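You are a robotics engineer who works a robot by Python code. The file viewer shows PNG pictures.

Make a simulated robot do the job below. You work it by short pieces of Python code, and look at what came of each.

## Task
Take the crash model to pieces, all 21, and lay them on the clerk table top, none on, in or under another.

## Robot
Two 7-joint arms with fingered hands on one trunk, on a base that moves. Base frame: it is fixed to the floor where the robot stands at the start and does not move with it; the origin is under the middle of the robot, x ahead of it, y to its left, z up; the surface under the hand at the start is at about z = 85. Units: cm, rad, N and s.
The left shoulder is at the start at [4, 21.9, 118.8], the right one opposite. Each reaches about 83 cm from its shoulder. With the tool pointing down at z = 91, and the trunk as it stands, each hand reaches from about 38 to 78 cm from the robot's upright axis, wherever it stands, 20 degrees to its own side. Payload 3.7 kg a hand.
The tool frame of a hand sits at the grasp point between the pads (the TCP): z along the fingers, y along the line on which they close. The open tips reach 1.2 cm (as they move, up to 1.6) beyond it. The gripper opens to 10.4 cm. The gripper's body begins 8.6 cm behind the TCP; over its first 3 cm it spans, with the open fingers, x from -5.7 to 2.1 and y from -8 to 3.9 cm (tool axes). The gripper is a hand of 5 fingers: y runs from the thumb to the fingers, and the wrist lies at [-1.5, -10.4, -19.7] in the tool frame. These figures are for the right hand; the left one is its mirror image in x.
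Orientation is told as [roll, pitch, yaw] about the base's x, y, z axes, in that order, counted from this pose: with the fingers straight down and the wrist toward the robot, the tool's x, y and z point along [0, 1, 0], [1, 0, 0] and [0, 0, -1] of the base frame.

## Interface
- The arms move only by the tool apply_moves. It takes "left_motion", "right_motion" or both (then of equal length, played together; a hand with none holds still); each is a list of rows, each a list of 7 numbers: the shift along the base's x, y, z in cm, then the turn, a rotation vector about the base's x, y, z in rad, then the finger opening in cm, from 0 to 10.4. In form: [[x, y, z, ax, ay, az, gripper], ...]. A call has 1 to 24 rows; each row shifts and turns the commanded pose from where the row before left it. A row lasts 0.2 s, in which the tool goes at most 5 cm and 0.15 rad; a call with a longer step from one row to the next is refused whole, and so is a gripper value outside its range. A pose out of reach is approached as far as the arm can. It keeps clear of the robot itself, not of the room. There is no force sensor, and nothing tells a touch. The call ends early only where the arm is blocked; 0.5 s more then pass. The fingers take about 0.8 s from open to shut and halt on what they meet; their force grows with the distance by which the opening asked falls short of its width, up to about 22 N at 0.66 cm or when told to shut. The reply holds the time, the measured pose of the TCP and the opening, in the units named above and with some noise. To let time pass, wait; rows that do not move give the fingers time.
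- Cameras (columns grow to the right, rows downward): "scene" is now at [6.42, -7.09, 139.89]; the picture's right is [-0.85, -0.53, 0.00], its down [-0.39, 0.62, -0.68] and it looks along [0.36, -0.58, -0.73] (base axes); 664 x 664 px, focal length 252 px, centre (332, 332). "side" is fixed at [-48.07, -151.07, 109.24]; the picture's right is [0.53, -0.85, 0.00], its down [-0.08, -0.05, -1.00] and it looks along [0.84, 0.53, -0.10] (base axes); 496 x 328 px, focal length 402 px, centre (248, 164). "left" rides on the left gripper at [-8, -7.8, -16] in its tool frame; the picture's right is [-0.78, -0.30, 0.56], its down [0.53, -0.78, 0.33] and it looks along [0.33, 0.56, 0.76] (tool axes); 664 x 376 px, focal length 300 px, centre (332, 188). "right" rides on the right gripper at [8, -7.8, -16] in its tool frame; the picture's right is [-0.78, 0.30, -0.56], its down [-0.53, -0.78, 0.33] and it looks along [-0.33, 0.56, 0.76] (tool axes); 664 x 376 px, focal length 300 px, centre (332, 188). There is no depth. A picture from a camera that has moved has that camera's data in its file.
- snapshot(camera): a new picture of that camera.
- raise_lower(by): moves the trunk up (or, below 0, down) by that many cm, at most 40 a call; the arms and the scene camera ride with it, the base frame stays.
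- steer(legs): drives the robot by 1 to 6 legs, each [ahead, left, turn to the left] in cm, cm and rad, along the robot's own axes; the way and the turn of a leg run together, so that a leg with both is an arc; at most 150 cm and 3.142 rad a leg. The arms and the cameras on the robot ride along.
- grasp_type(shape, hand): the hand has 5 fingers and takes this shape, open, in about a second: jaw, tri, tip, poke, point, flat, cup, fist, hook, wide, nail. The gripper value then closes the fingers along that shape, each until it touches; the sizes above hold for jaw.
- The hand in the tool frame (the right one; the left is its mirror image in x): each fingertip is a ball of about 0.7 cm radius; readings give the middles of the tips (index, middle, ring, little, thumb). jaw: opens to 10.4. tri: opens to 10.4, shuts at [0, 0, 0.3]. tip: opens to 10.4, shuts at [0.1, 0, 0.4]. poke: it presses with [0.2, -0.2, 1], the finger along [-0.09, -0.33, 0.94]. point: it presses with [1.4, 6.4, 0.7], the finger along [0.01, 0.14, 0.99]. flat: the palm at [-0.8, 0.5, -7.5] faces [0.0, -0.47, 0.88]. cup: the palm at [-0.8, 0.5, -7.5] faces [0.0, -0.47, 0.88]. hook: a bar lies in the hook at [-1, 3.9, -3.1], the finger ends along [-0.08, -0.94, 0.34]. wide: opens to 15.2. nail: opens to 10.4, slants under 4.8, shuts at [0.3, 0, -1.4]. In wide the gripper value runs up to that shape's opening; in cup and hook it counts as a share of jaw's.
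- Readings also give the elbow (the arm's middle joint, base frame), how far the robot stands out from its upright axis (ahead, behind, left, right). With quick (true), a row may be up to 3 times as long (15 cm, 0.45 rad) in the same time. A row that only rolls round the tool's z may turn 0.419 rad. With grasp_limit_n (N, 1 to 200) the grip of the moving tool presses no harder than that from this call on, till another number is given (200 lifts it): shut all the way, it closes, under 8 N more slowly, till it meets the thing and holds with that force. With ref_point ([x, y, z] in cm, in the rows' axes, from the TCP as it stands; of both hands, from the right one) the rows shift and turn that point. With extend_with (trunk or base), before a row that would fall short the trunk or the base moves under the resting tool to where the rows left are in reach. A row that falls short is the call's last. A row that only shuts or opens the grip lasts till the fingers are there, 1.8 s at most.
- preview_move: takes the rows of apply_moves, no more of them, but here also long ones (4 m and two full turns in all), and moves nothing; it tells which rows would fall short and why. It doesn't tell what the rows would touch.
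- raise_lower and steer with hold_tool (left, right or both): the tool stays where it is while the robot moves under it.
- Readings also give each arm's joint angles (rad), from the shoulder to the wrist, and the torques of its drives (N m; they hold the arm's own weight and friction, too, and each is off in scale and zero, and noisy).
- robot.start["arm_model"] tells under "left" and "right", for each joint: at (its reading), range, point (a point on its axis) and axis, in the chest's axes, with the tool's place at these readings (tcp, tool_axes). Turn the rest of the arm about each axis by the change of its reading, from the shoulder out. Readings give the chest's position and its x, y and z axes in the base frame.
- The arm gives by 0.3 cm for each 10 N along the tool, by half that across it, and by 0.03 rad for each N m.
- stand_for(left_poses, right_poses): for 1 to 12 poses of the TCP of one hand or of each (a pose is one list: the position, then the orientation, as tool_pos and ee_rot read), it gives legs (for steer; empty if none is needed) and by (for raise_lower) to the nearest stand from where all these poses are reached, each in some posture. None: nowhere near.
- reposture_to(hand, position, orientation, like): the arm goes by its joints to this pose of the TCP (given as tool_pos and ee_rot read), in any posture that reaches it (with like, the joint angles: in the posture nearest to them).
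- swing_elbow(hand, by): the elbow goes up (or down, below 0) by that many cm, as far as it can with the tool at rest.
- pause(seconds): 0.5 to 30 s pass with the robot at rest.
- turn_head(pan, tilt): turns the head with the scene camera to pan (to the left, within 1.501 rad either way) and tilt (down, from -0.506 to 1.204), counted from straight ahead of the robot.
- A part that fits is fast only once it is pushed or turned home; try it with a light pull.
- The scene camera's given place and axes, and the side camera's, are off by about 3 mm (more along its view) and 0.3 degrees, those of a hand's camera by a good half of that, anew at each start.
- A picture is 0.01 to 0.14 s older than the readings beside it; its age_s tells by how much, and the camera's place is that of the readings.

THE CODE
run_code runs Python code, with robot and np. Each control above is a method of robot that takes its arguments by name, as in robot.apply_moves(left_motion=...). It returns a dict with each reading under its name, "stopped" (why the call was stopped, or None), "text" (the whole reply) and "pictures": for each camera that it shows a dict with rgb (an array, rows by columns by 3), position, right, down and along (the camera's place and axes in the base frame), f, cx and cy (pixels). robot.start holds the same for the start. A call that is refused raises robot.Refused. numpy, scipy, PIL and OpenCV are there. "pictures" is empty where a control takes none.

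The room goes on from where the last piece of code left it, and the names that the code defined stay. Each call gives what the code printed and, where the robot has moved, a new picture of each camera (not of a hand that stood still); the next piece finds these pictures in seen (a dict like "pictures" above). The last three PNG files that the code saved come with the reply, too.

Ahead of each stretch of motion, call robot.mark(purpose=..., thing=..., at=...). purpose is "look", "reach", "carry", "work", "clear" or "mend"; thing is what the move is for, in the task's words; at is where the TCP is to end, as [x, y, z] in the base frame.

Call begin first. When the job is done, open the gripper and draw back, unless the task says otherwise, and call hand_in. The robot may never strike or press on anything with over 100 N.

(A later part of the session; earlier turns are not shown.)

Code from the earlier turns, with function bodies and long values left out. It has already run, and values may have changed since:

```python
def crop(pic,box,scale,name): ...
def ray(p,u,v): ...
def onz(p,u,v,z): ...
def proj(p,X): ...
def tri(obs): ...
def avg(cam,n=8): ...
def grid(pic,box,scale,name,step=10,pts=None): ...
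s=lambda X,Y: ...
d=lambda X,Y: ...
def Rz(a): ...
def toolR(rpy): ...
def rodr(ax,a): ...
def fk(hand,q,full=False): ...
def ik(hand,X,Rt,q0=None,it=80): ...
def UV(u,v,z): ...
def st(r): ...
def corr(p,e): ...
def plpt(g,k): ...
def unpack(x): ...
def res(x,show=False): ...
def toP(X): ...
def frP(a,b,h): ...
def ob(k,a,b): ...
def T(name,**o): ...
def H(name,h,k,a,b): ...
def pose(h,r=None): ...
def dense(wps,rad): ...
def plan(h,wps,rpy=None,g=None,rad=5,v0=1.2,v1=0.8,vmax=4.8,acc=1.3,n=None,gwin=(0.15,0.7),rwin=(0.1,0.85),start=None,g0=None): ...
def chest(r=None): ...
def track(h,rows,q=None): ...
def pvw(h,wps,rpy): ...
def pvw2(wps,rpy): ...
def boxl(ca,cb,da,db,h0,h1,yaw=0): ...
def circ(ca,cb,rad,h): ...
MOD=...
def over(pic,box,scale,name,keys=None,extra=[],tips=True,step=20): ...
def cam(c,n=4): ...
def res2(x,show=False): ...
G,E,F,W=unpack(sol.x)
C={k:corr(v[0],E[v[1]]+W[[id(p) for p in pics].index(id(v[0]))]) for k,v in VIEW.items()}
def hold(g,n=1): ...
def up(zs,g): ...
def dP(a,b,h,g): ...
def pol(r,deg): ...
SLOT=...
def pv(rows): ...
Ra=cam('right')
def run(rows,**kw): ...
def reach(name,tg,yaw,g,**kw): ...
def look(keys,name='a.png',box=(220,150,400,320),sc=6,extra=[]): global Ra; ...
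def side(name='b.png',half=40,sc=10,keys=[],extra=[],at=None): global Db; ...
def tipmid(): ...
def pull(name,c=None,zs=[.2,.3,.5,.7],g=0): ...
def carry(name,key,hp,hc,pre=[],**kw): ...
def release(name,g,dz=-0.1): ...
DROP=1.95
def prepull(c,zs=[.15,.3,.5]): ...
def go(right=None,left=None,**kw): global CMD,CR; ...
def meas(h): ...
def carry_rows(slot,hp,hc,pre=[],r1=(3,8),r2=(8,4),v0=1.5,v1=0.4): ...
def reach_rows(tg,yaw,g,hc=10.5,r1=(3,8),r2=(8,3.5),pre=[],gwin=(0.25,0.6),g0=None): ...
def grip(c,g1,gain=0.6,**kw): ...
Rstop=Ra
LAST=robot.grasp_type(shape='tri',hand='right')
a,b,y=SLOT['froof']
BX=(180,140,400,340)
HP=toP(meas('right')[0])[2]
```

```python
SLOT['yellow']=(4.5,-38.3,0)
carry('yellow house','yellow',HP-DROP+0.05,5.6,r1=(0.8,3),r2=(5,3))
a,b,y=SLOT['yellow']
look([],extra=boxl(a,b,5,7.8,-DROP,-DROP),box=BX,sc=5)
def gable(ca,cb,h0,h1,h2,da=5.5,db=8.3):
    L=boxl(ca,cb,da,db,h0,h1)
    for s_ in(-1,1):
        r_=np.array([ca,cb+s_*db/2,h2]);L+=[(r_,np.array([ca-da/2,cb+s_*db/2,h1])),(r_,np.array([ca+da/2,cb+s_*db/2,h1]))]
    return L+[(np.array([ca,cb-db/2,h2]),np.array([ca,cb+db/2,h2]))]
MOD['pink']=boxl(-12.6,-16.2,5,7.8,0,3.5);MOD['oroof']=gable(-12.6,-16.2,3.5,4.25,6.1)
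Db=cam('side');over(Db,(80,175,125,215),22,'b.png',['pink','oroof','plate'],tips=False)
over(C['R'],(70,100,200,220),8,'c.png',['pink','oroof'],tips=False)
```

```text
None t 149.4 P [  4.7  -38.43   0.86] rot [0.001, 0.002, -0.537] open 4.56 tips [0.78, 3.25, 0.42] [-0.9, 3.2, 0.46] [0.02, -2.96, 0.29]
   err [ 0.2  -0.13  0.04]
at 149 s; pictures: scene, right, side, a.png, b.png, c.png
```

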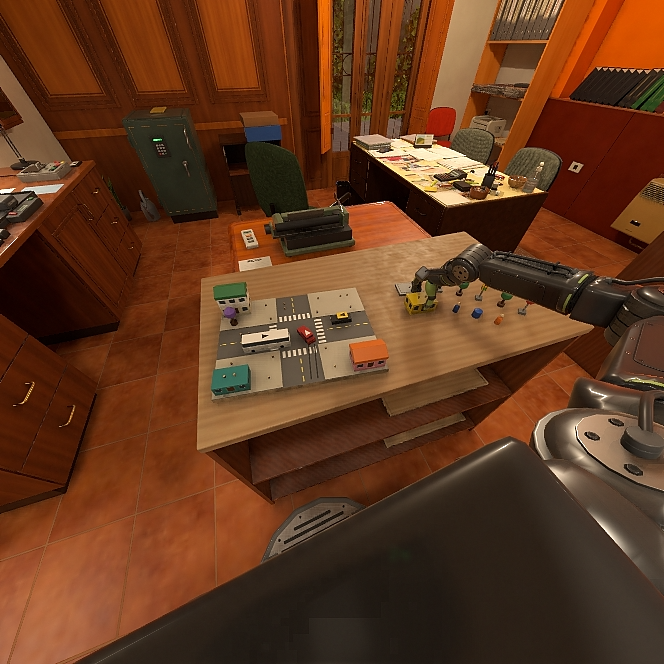

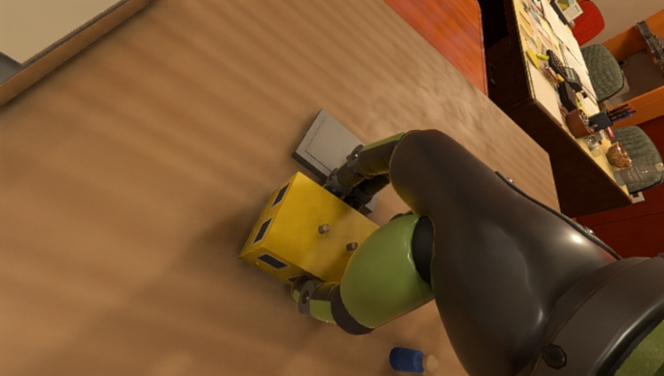

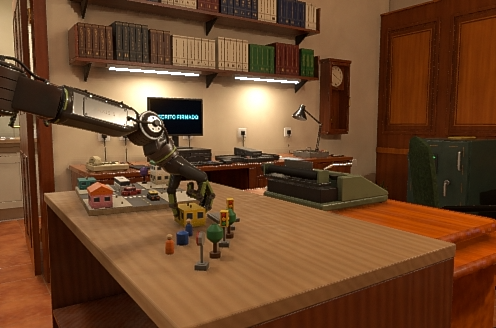

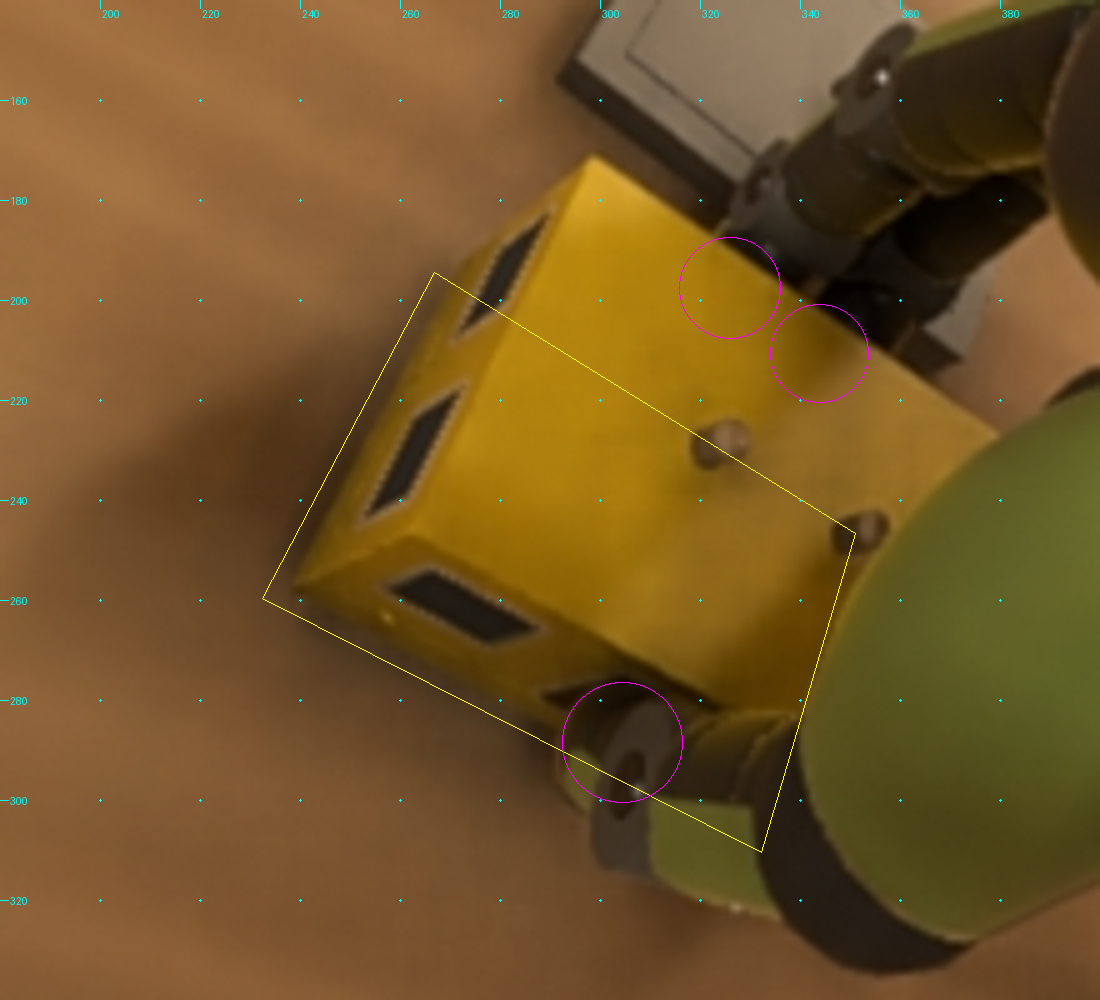

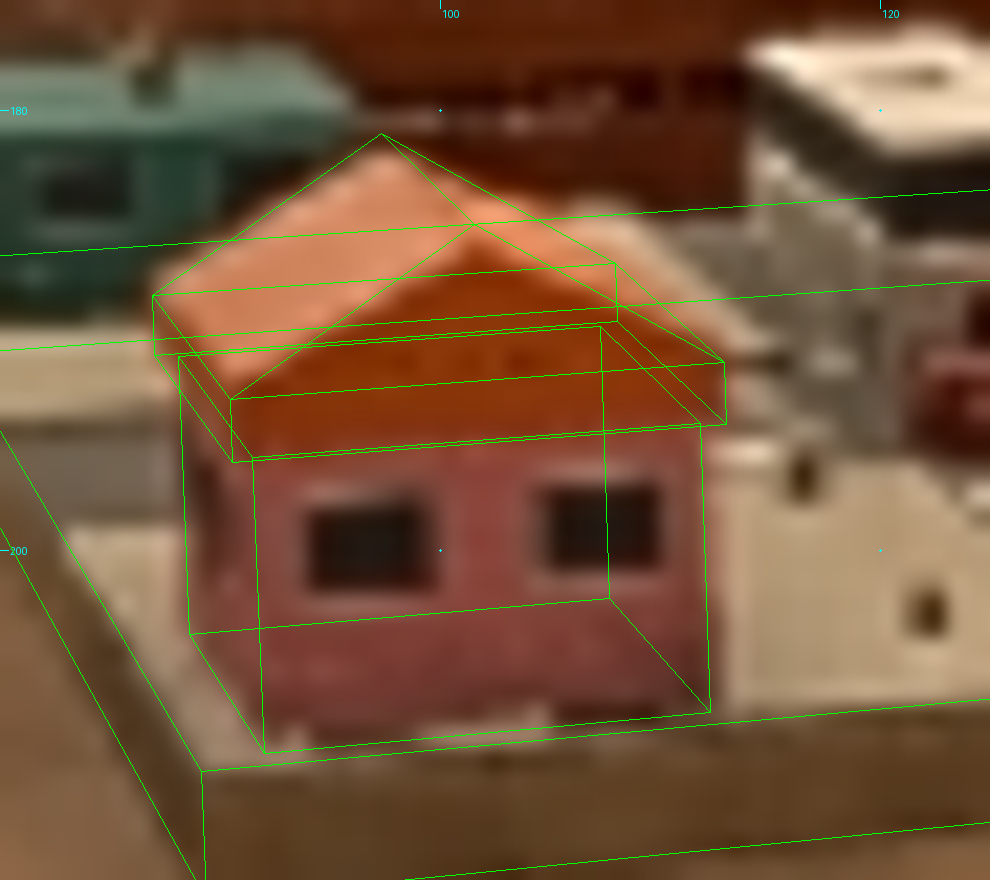

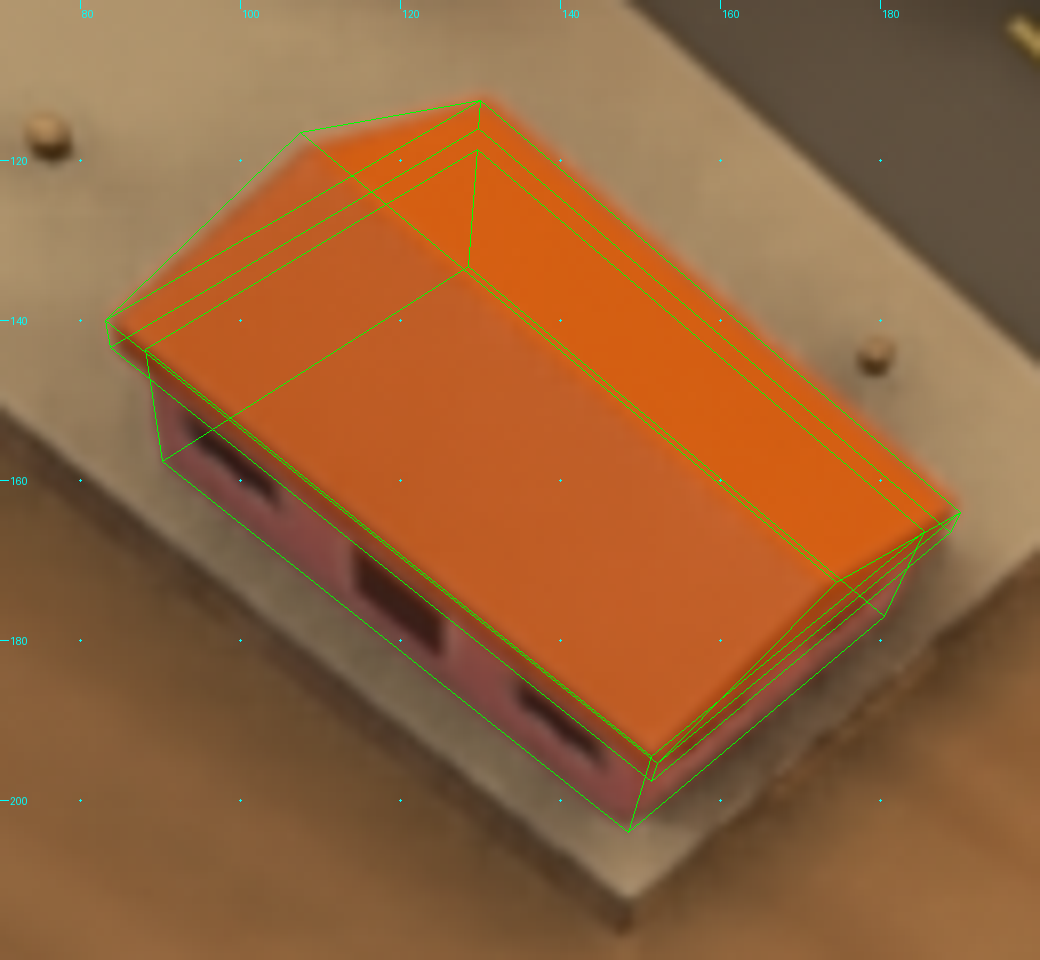

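```python
release('yellow house',6.6,-0.08)
MOD['oroof']=gable(-12.55,-16.2,3.5,4.4,5.9)
reach('orange roof',(-12.55,-16.2,4.35),0,7.2,hc=8.3,r1=(3,6),r2=(4,1.5))
look(['oroof'],box=BX,sc=5);side(keys=['oroof']);print(LAST['right_joint angles'])
```

```text
None t 150.9 P [  4.63 -38.37   0.73] rot [0.001, 0.005, -0.535] open 6.69 tips [0.92, 4.03, 0.42] [-0.9, 3.95, 0.32] [0.04, -4.11, 0.33]
   err [ 0.07 -0.03 -0.02]
None t 154.2 P [-12.43 -16.15   4.52] rot [-0.003, -0.002, -0.531] open 7.2 tips [0.9, 4.25, 0.42] [-0.92, 4.28, 0.4] [0.05, -4.44, 0.31]
   err [0.12 0.05 0.17]
[1.121, 1.216, -1.396, 2.402, 0.641, -1.41, 1.445]
at 154 s; pictures: scene, right, side, a.png, b.png
```

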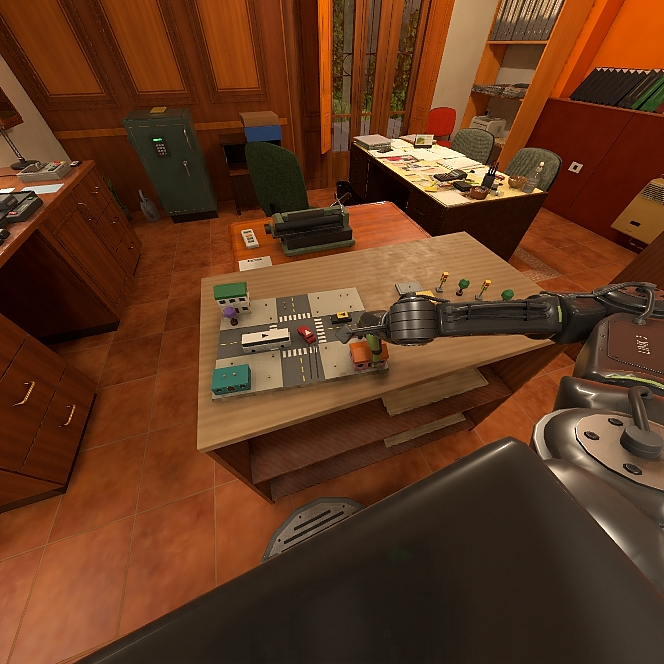

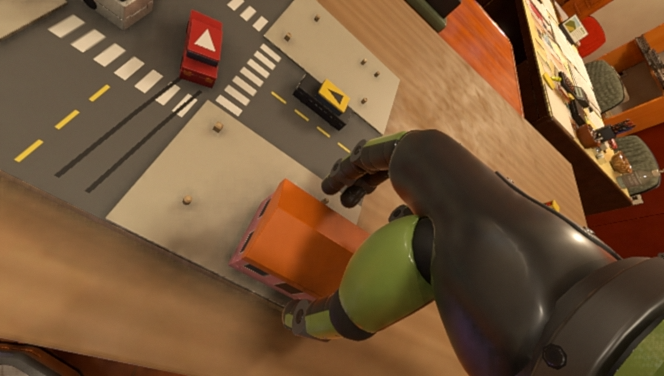

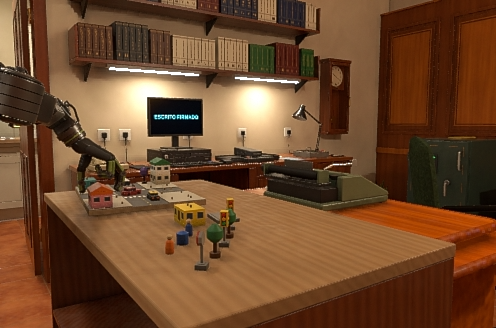

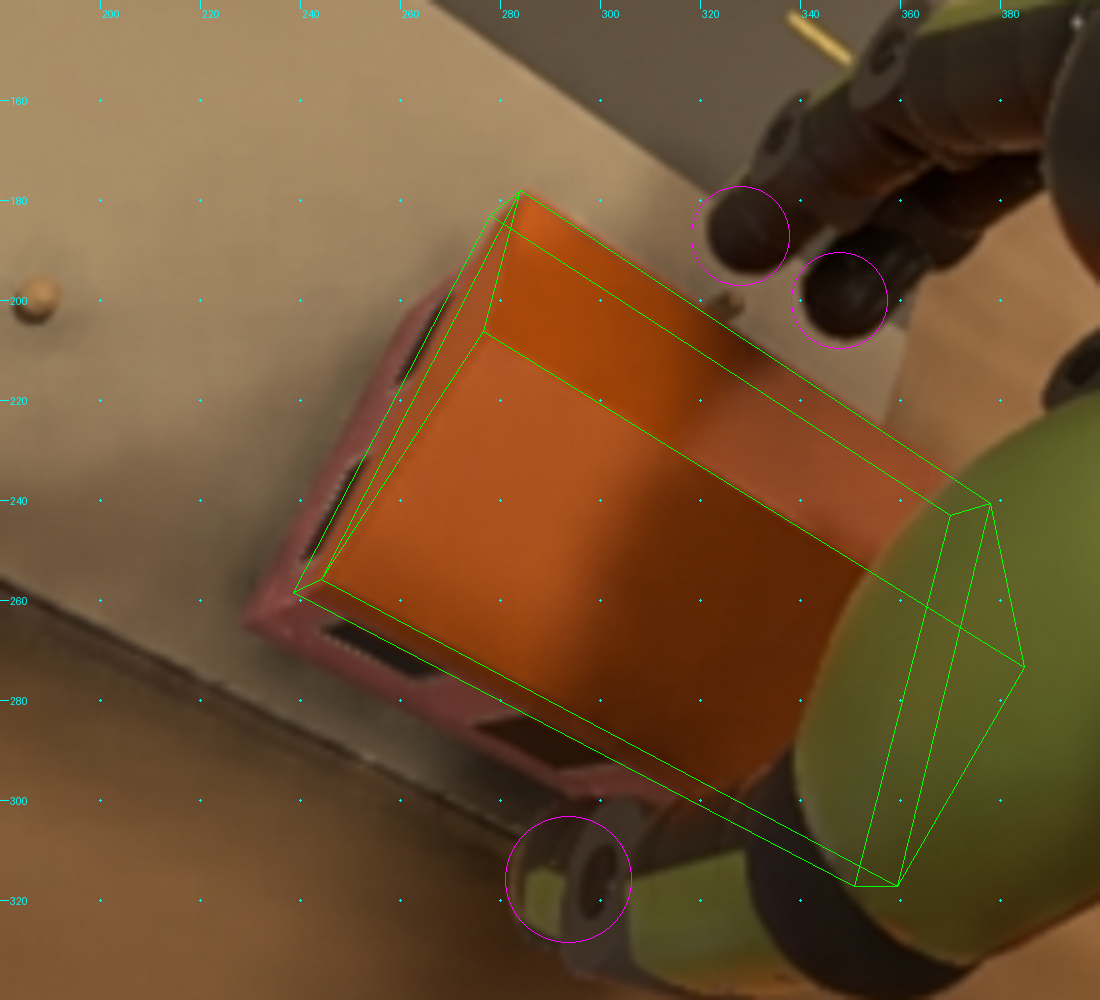

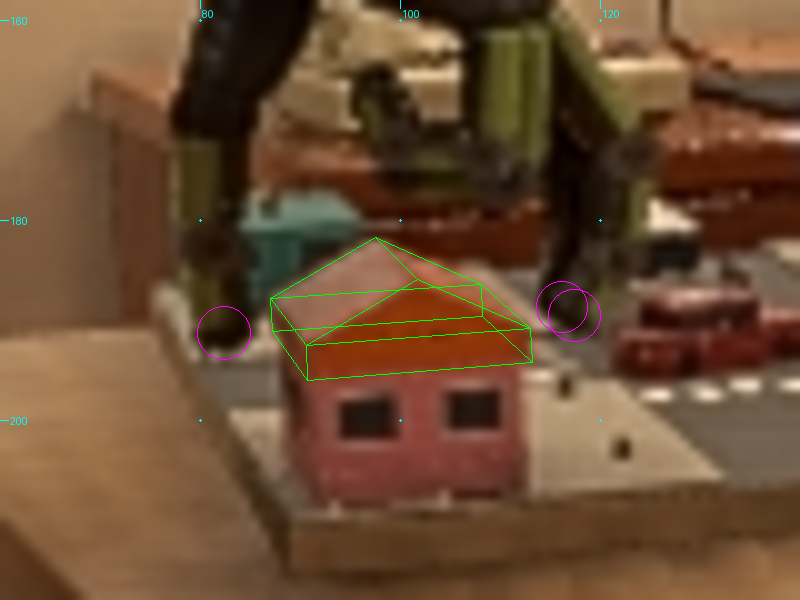

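```python
Rpink=Ra
grip((-12.55,-16.2,3.85),6.6,grasp_limit_n=16)
HP=toP(meas('right')[0])[2]
go(pull('orange roof',None,[.2,.3,.5,.7]))
look(['pink'],box=BX,sc=5);side(keys=['pink'])
```

```text
corr [-0.03 -0.07 -0.31] [ 0.03 -0.04 -0.23]
None t 155.9 P [-12.43 -16.27   4.23] rot [-0.003, 0.0, -0.531] open 4.98 tips [0.79, 3.14, 0.42] [-0.93, 3.09, 0.37] [-0.05, -3.38, 0.28]
   err [ 0.05 -0.04  0.05]
mid [-12.57 -16.33   3.89]
None t 157.1 P [-12.46 -16.19   5.88] rot [-0.003, 0.0, -0.531] open 4.86 tips [0.79, 3.14, 0.42] [-0.93, 3.09, 0.37] [-0.02, -3.57, 0.3]
   err [ 0.01  0.05 -0.01]
at 157 s; pictures: scene, right, side, a.png, b.png
```

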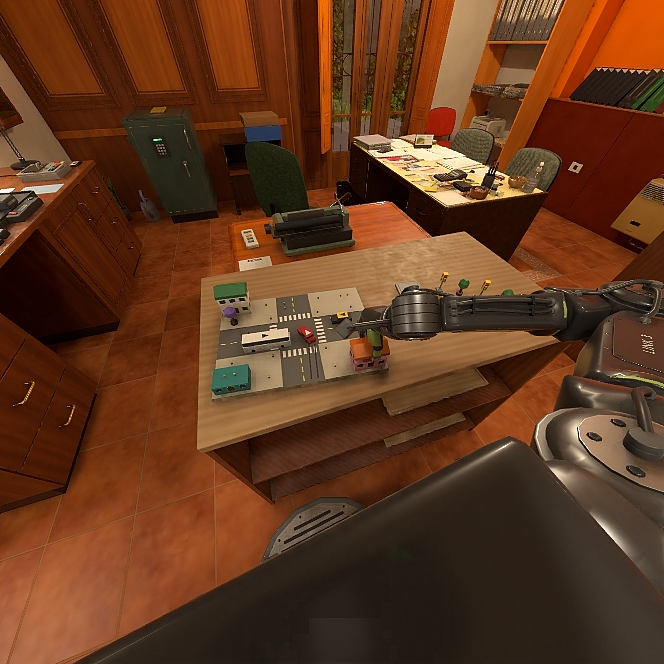

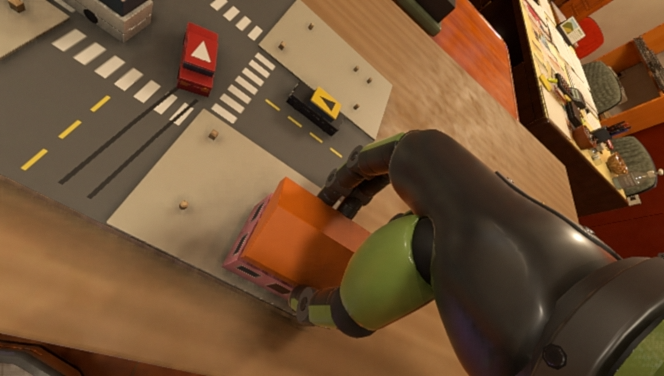

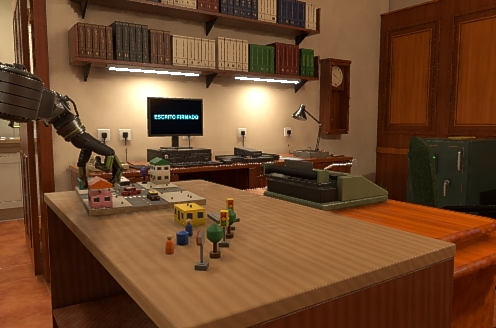

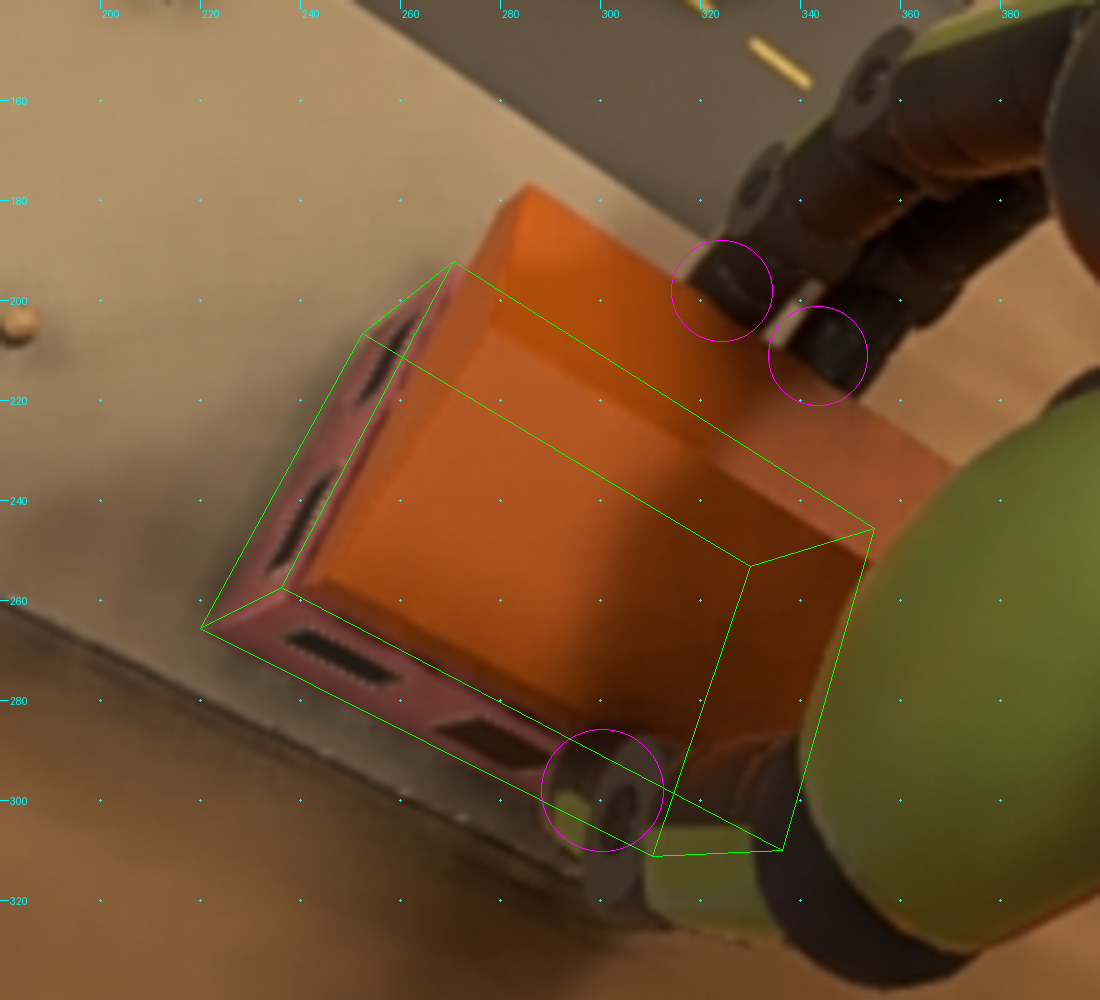

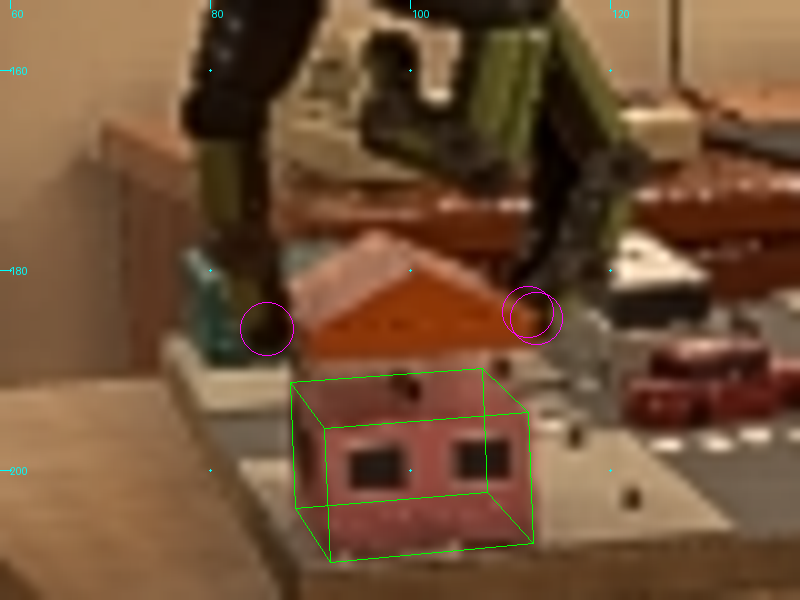

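```python
SLOT['oroof']=(-4.6,-38.3,0);SLOT['pink']=(-13,-38.3,0)
carry('orange roof','oroof',-0.72,6.4,r1=(0.3,2),r2=(5,4))
a,b,y=SLOT['oroof']
look([],'c.png',extra=boxl(a,b,5.5,8.3,-DROP,-DROP),box=BX,sc=5)
assert LAST['right_opening']>4.3
release('orange roof',6.9,0)
MOD['pink']=boxl(-12.55,-16.2,5,7.8,0,3.5)
reach('pink house',(-12.55,-16.2,2.6),0,6.8,hc=6.6,r1=(4,6),r2=(3.5,1.5))
look(['pink'],box=BX,sc=5)
```

```text
None t 159.8 P [ -4.7  -38.63  -0.81] rot [0.001, -0.003, -0.535] open 4.86 tips [0.79, 3.14, 0.42] [-0.93, 3.09, 0.37] [-0.02, -3.57, 0.3]
   err [-0.1  -0.33 -0.09]
None t 161.1 P [ -4.69 -38.63  -0.77] rot [0.001, -0.004, -0.535] open 7.04 tips [0.88, 4.27, 0.41] [-0.88, 4.17, 0.33] [0.01, -4.32, 0.3]
   err [-0.06 -0.23 -0.02]
None t 163.6 P [-12.55 -15.88   2.57] rot [0.001, -0.004, -0.535] open 6.87 tips [0.86, 4.09, 0.4] [-0.88, 4.17, 0.33] [-0.03, -4.19, 0.24]
   err [ 0.    0.32 -0.03]
at 164 s; pictures: scene, right, side, c.png, a.png
```

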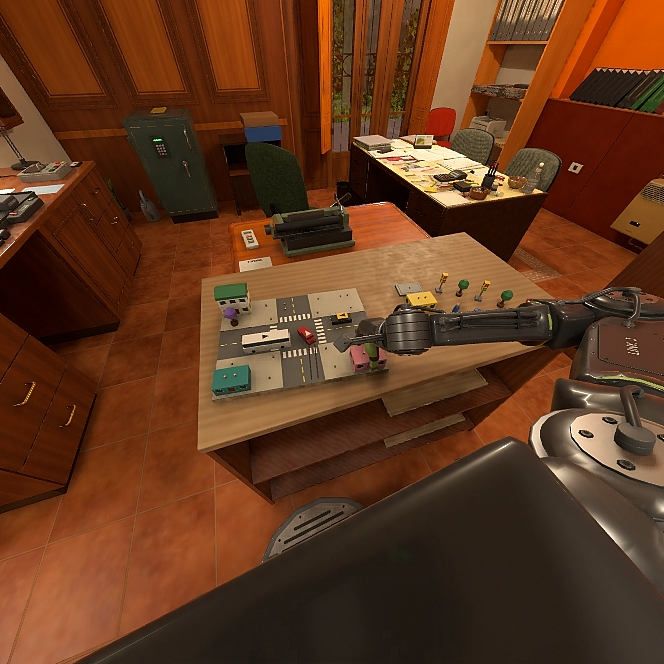

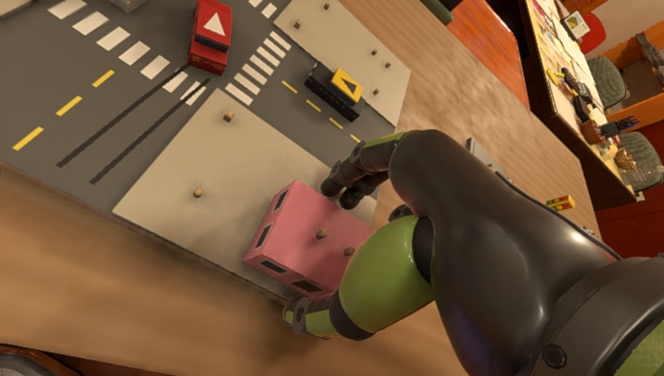

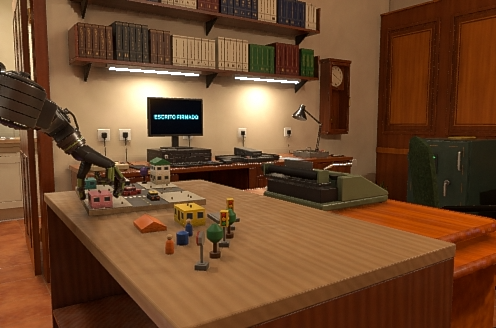

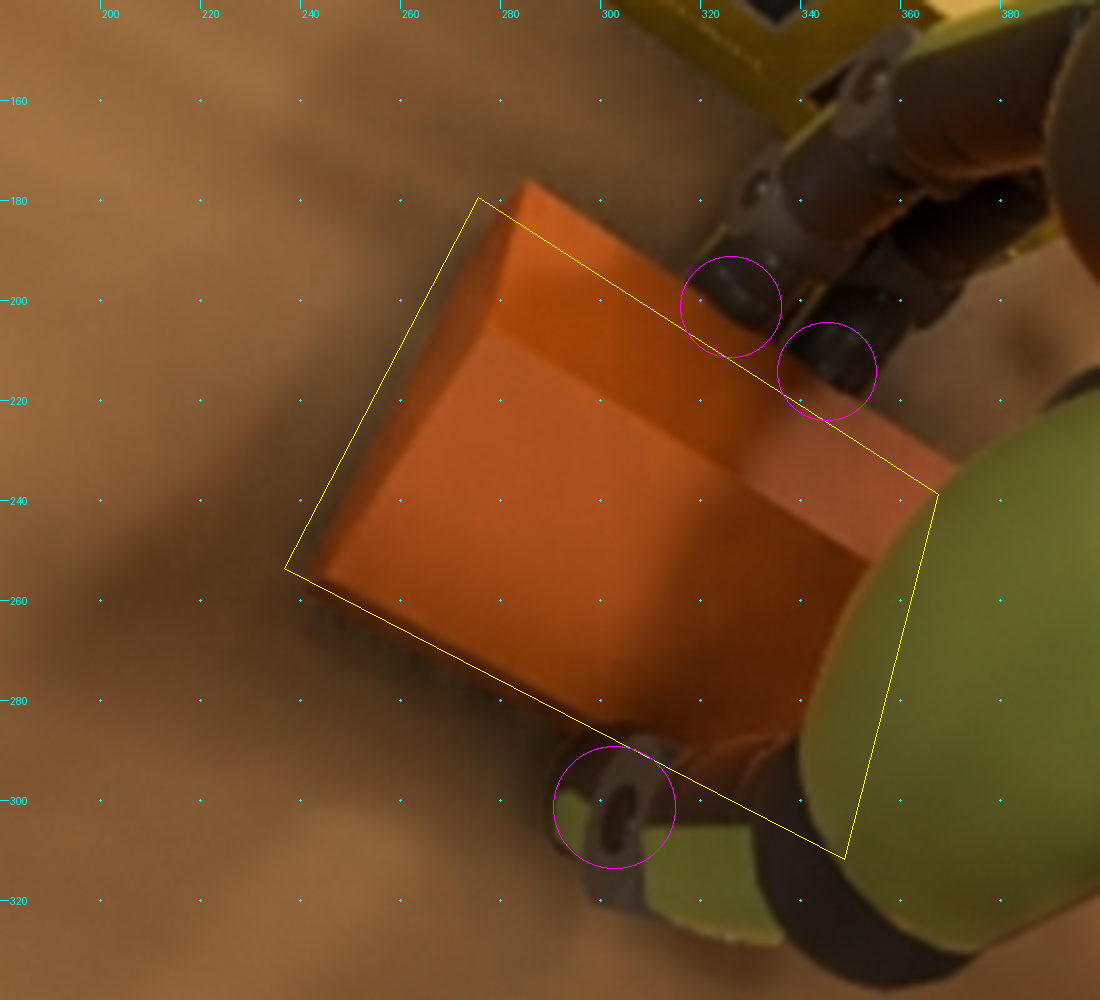

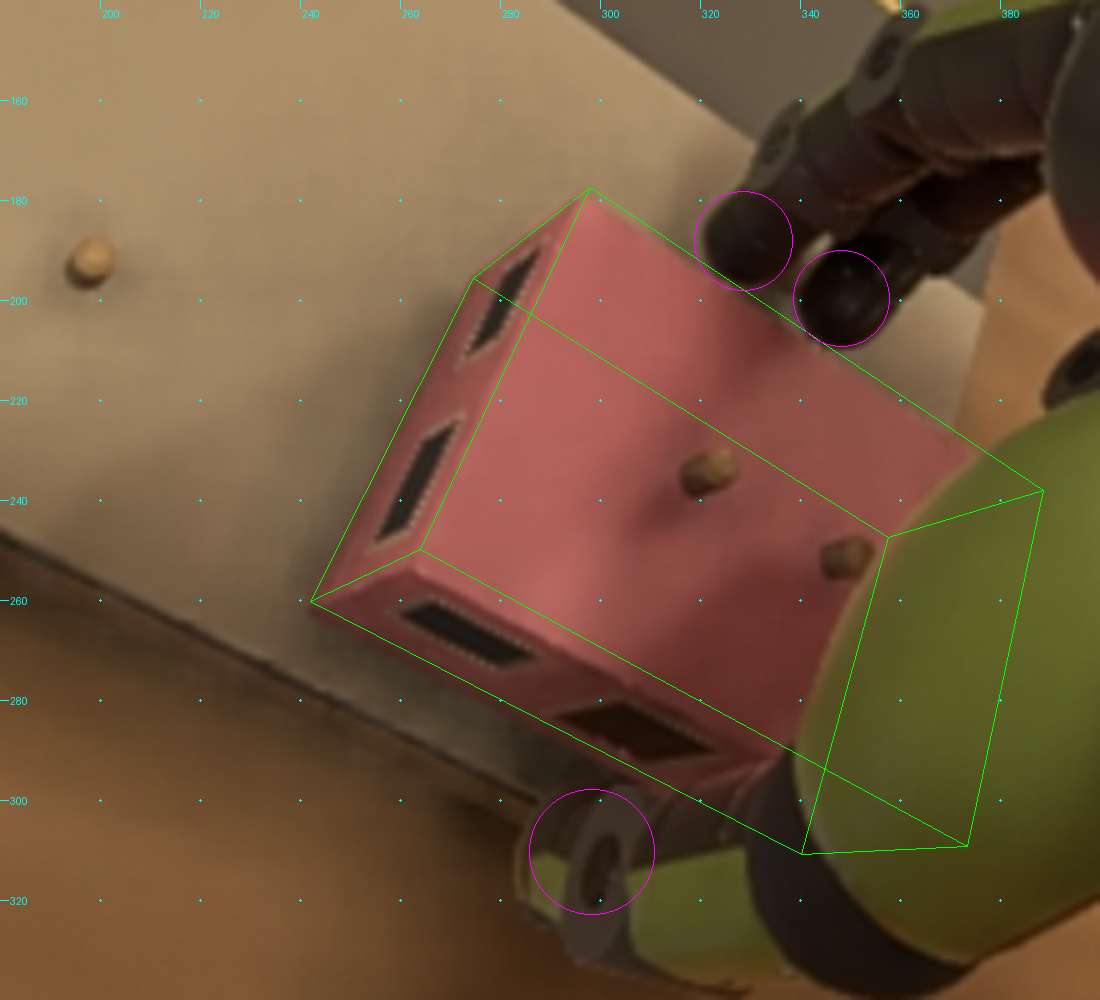

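```python
grip((-12.65,-16.1,2.22),6.2,grasp_limit_n=18)
HP=toP(meas('right')[0])[2]
assert 4<LAST['right_opening']<5.2
carry('pink house','pink',HP-DROP+0.05,5.4,pre=up([.15,.3,.5],0),v0=0.7,r1=(1.2,3),r2=(5,3))
a,b,y=SLOT['pink']
look([],extra=boxl(a,b,5,7.8,-DROP,-DROP),box=BX,sc=5);side(half=36,sc=12,extra=boxl(a,b,5,7.8,-DROP,-DROP))
print(LAST['right_joint angles'])
over(Rstop,(0,0,340,230),4,'c.png',['red','bus'],tips=False)
```

```text
corr [-0.08 -0.2  -0.05] [-0.07 -0.04 -0.06]
None t 165.9 P [-12.55 -15.93   2.59] rot [0.001, -0.004, -0.535] open 4.41 tips [0.81, 3.07, 0.43] [-0.87, 3.03, 0.4] [-0.02, -3.11, 0.28]
   err [-0.    0.17 -0.  ]
mid [-12.58 -15.95   2.24]
None t 168.7 P [-13.13 -38.46   0.71] rot [0.002, 0.006, -0.536] open 4.38 tips [0.81, 3.07, 0.43] [-0.87, 3.03, 0.4] [-0.01, -3.22, 0.27]
   err [-0.13 -0.16  0.02]
[1.082, 1.815, -1.595, 2.122, 0.815, -0.599, 0.955]
at 169 s; pictures: scene, right, side, a.png, b.png, c.png
```

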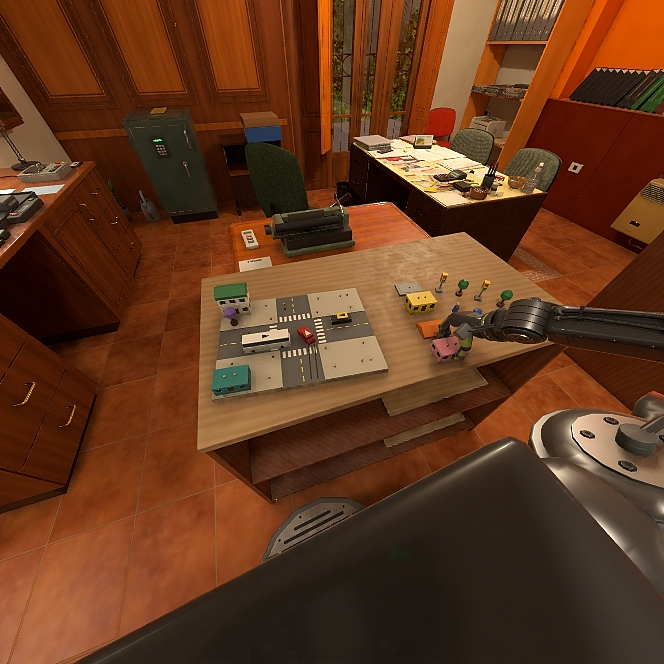

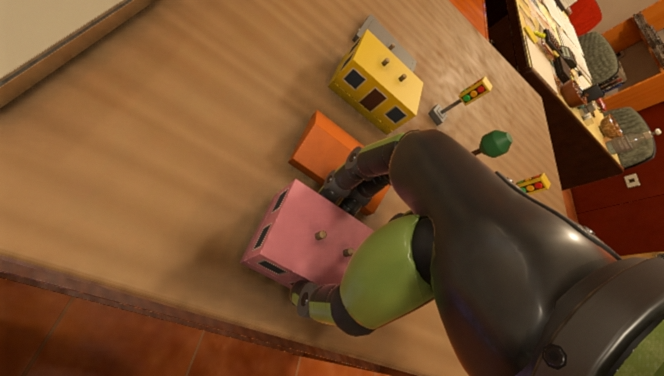

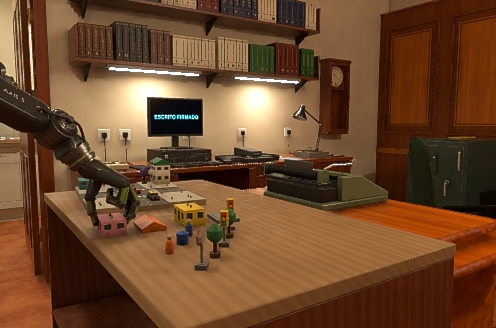

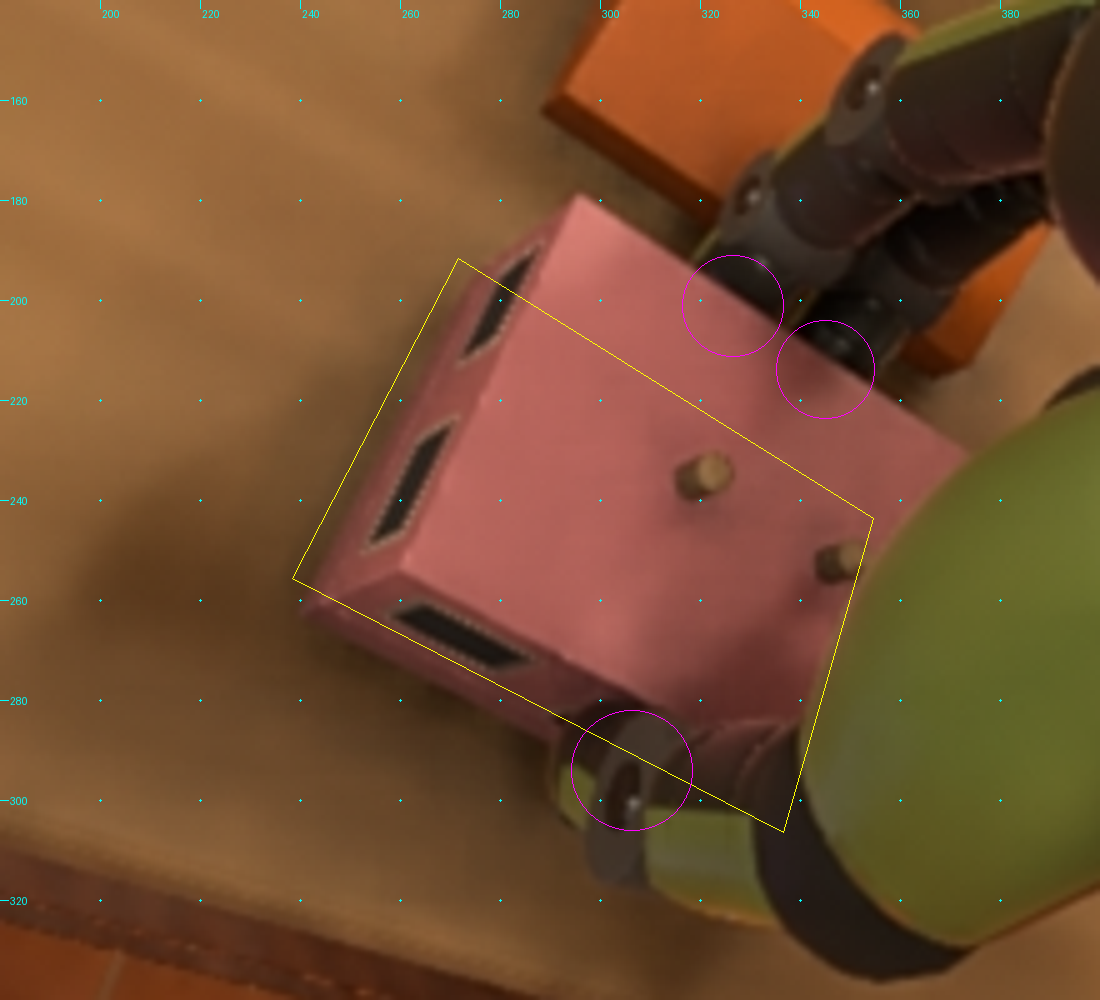

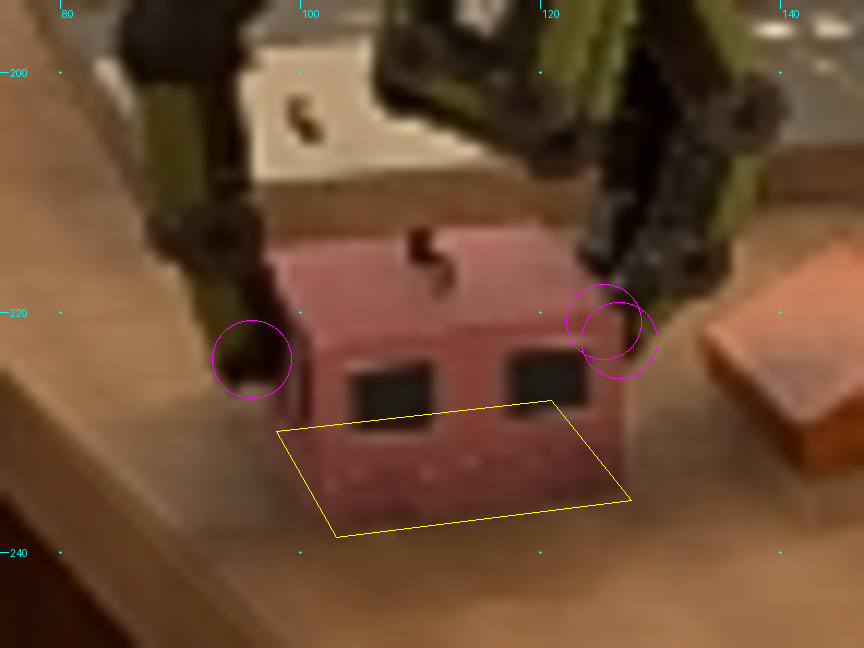

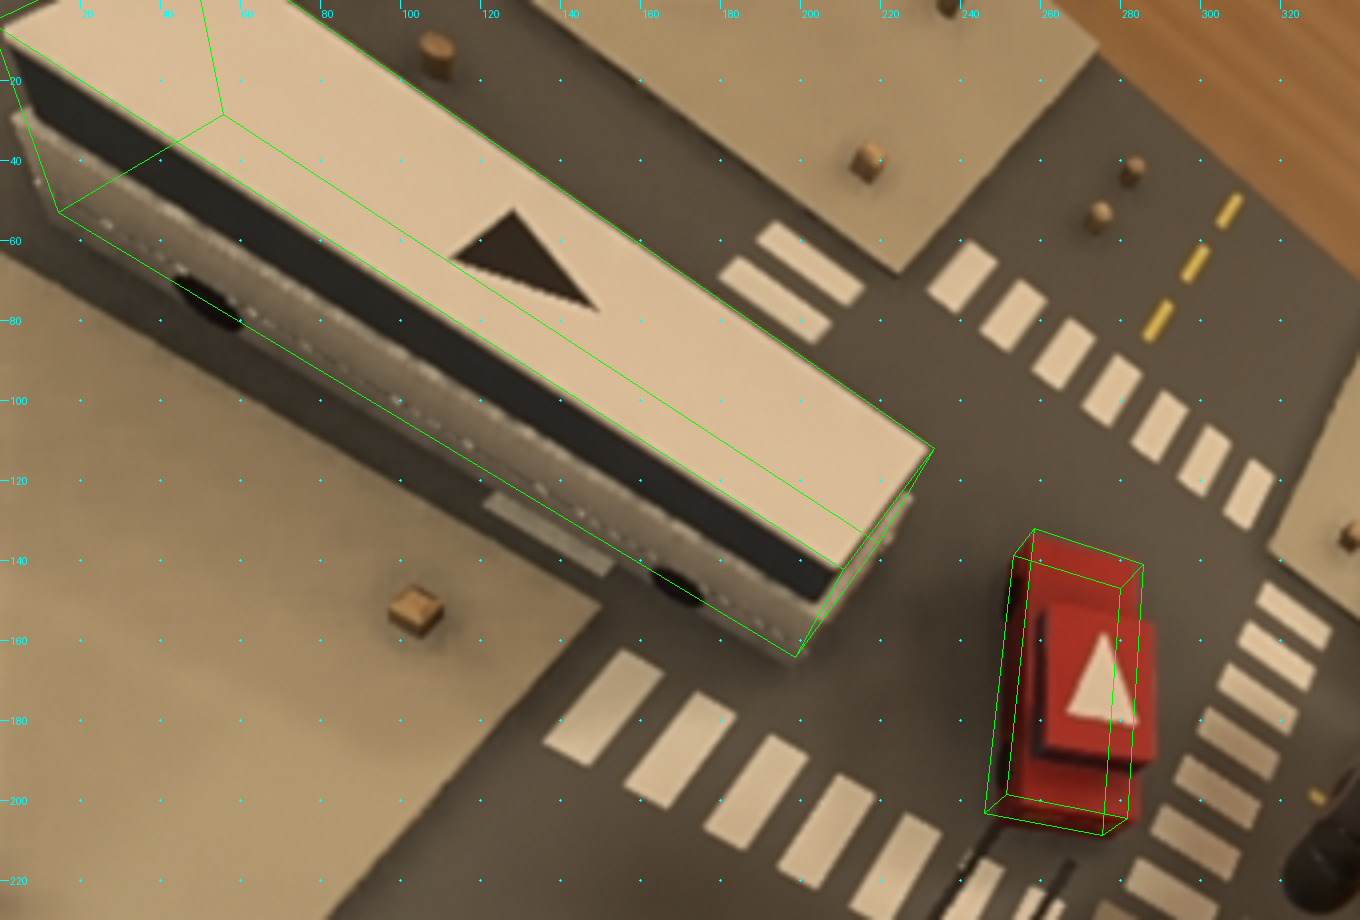

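```python
cs_=[toP(onz(Rstop,x/4,y/4,G[2]+1.2)) for x,y in[(1036,531),(1143,565),(1020,803),(1140,820)]];print(cs_)
RC=np.mean(cs_,0);dv=(cs_[0]+cs_[1]-cs_[2]-cs_[3])/2;RY=np.arctan2(dv[1],dv[0]);print(RC,RY,np.linalg.norm(dv))
release('pink house',6.5,-0.05)
MOD['taxi']=boxl(2.5,-13,2.4,5.7,0,1.2)
reach('taxi',(2.5,-13,1.4),0,4.0,hc=5.4,r1=(2,5),r2=(4,2))
look(['taxi'])
```

```text
[array([ 0.49, -0.17,  1.2 ]), array([ 1.36, -2.35,  1.2 ]), array([-4.79, -2.47,  1.2 ]), array([-3.8 , -4.64,  1.2 ])]
[-1.68 -2.4   1.2 ] 0.4136860885279572 5.704007183604632
None t 170.7 P [-13.06 -38.21   0.66] rot [0.002, 0.007, -0.536] open 6.51 tips [0.96, 4.03, 0.46] [-0.89, 3.99, 0.36] [0.05, -4.03, 0.31]
   err [-0.02  0.14  0.01]
None t 174.1 P [  2.33 -12.96   1.27] rot [0.001, 0.0, -0.536] open 3.91 tips [0.9, 2.72, 0.4] [-0.77, 2.71, 0.34] [0.08, -2.72, 0.32]
   err [-0.17  0.04 -0.13]
at 174 s; pictures: scene, right, side, a.png
```

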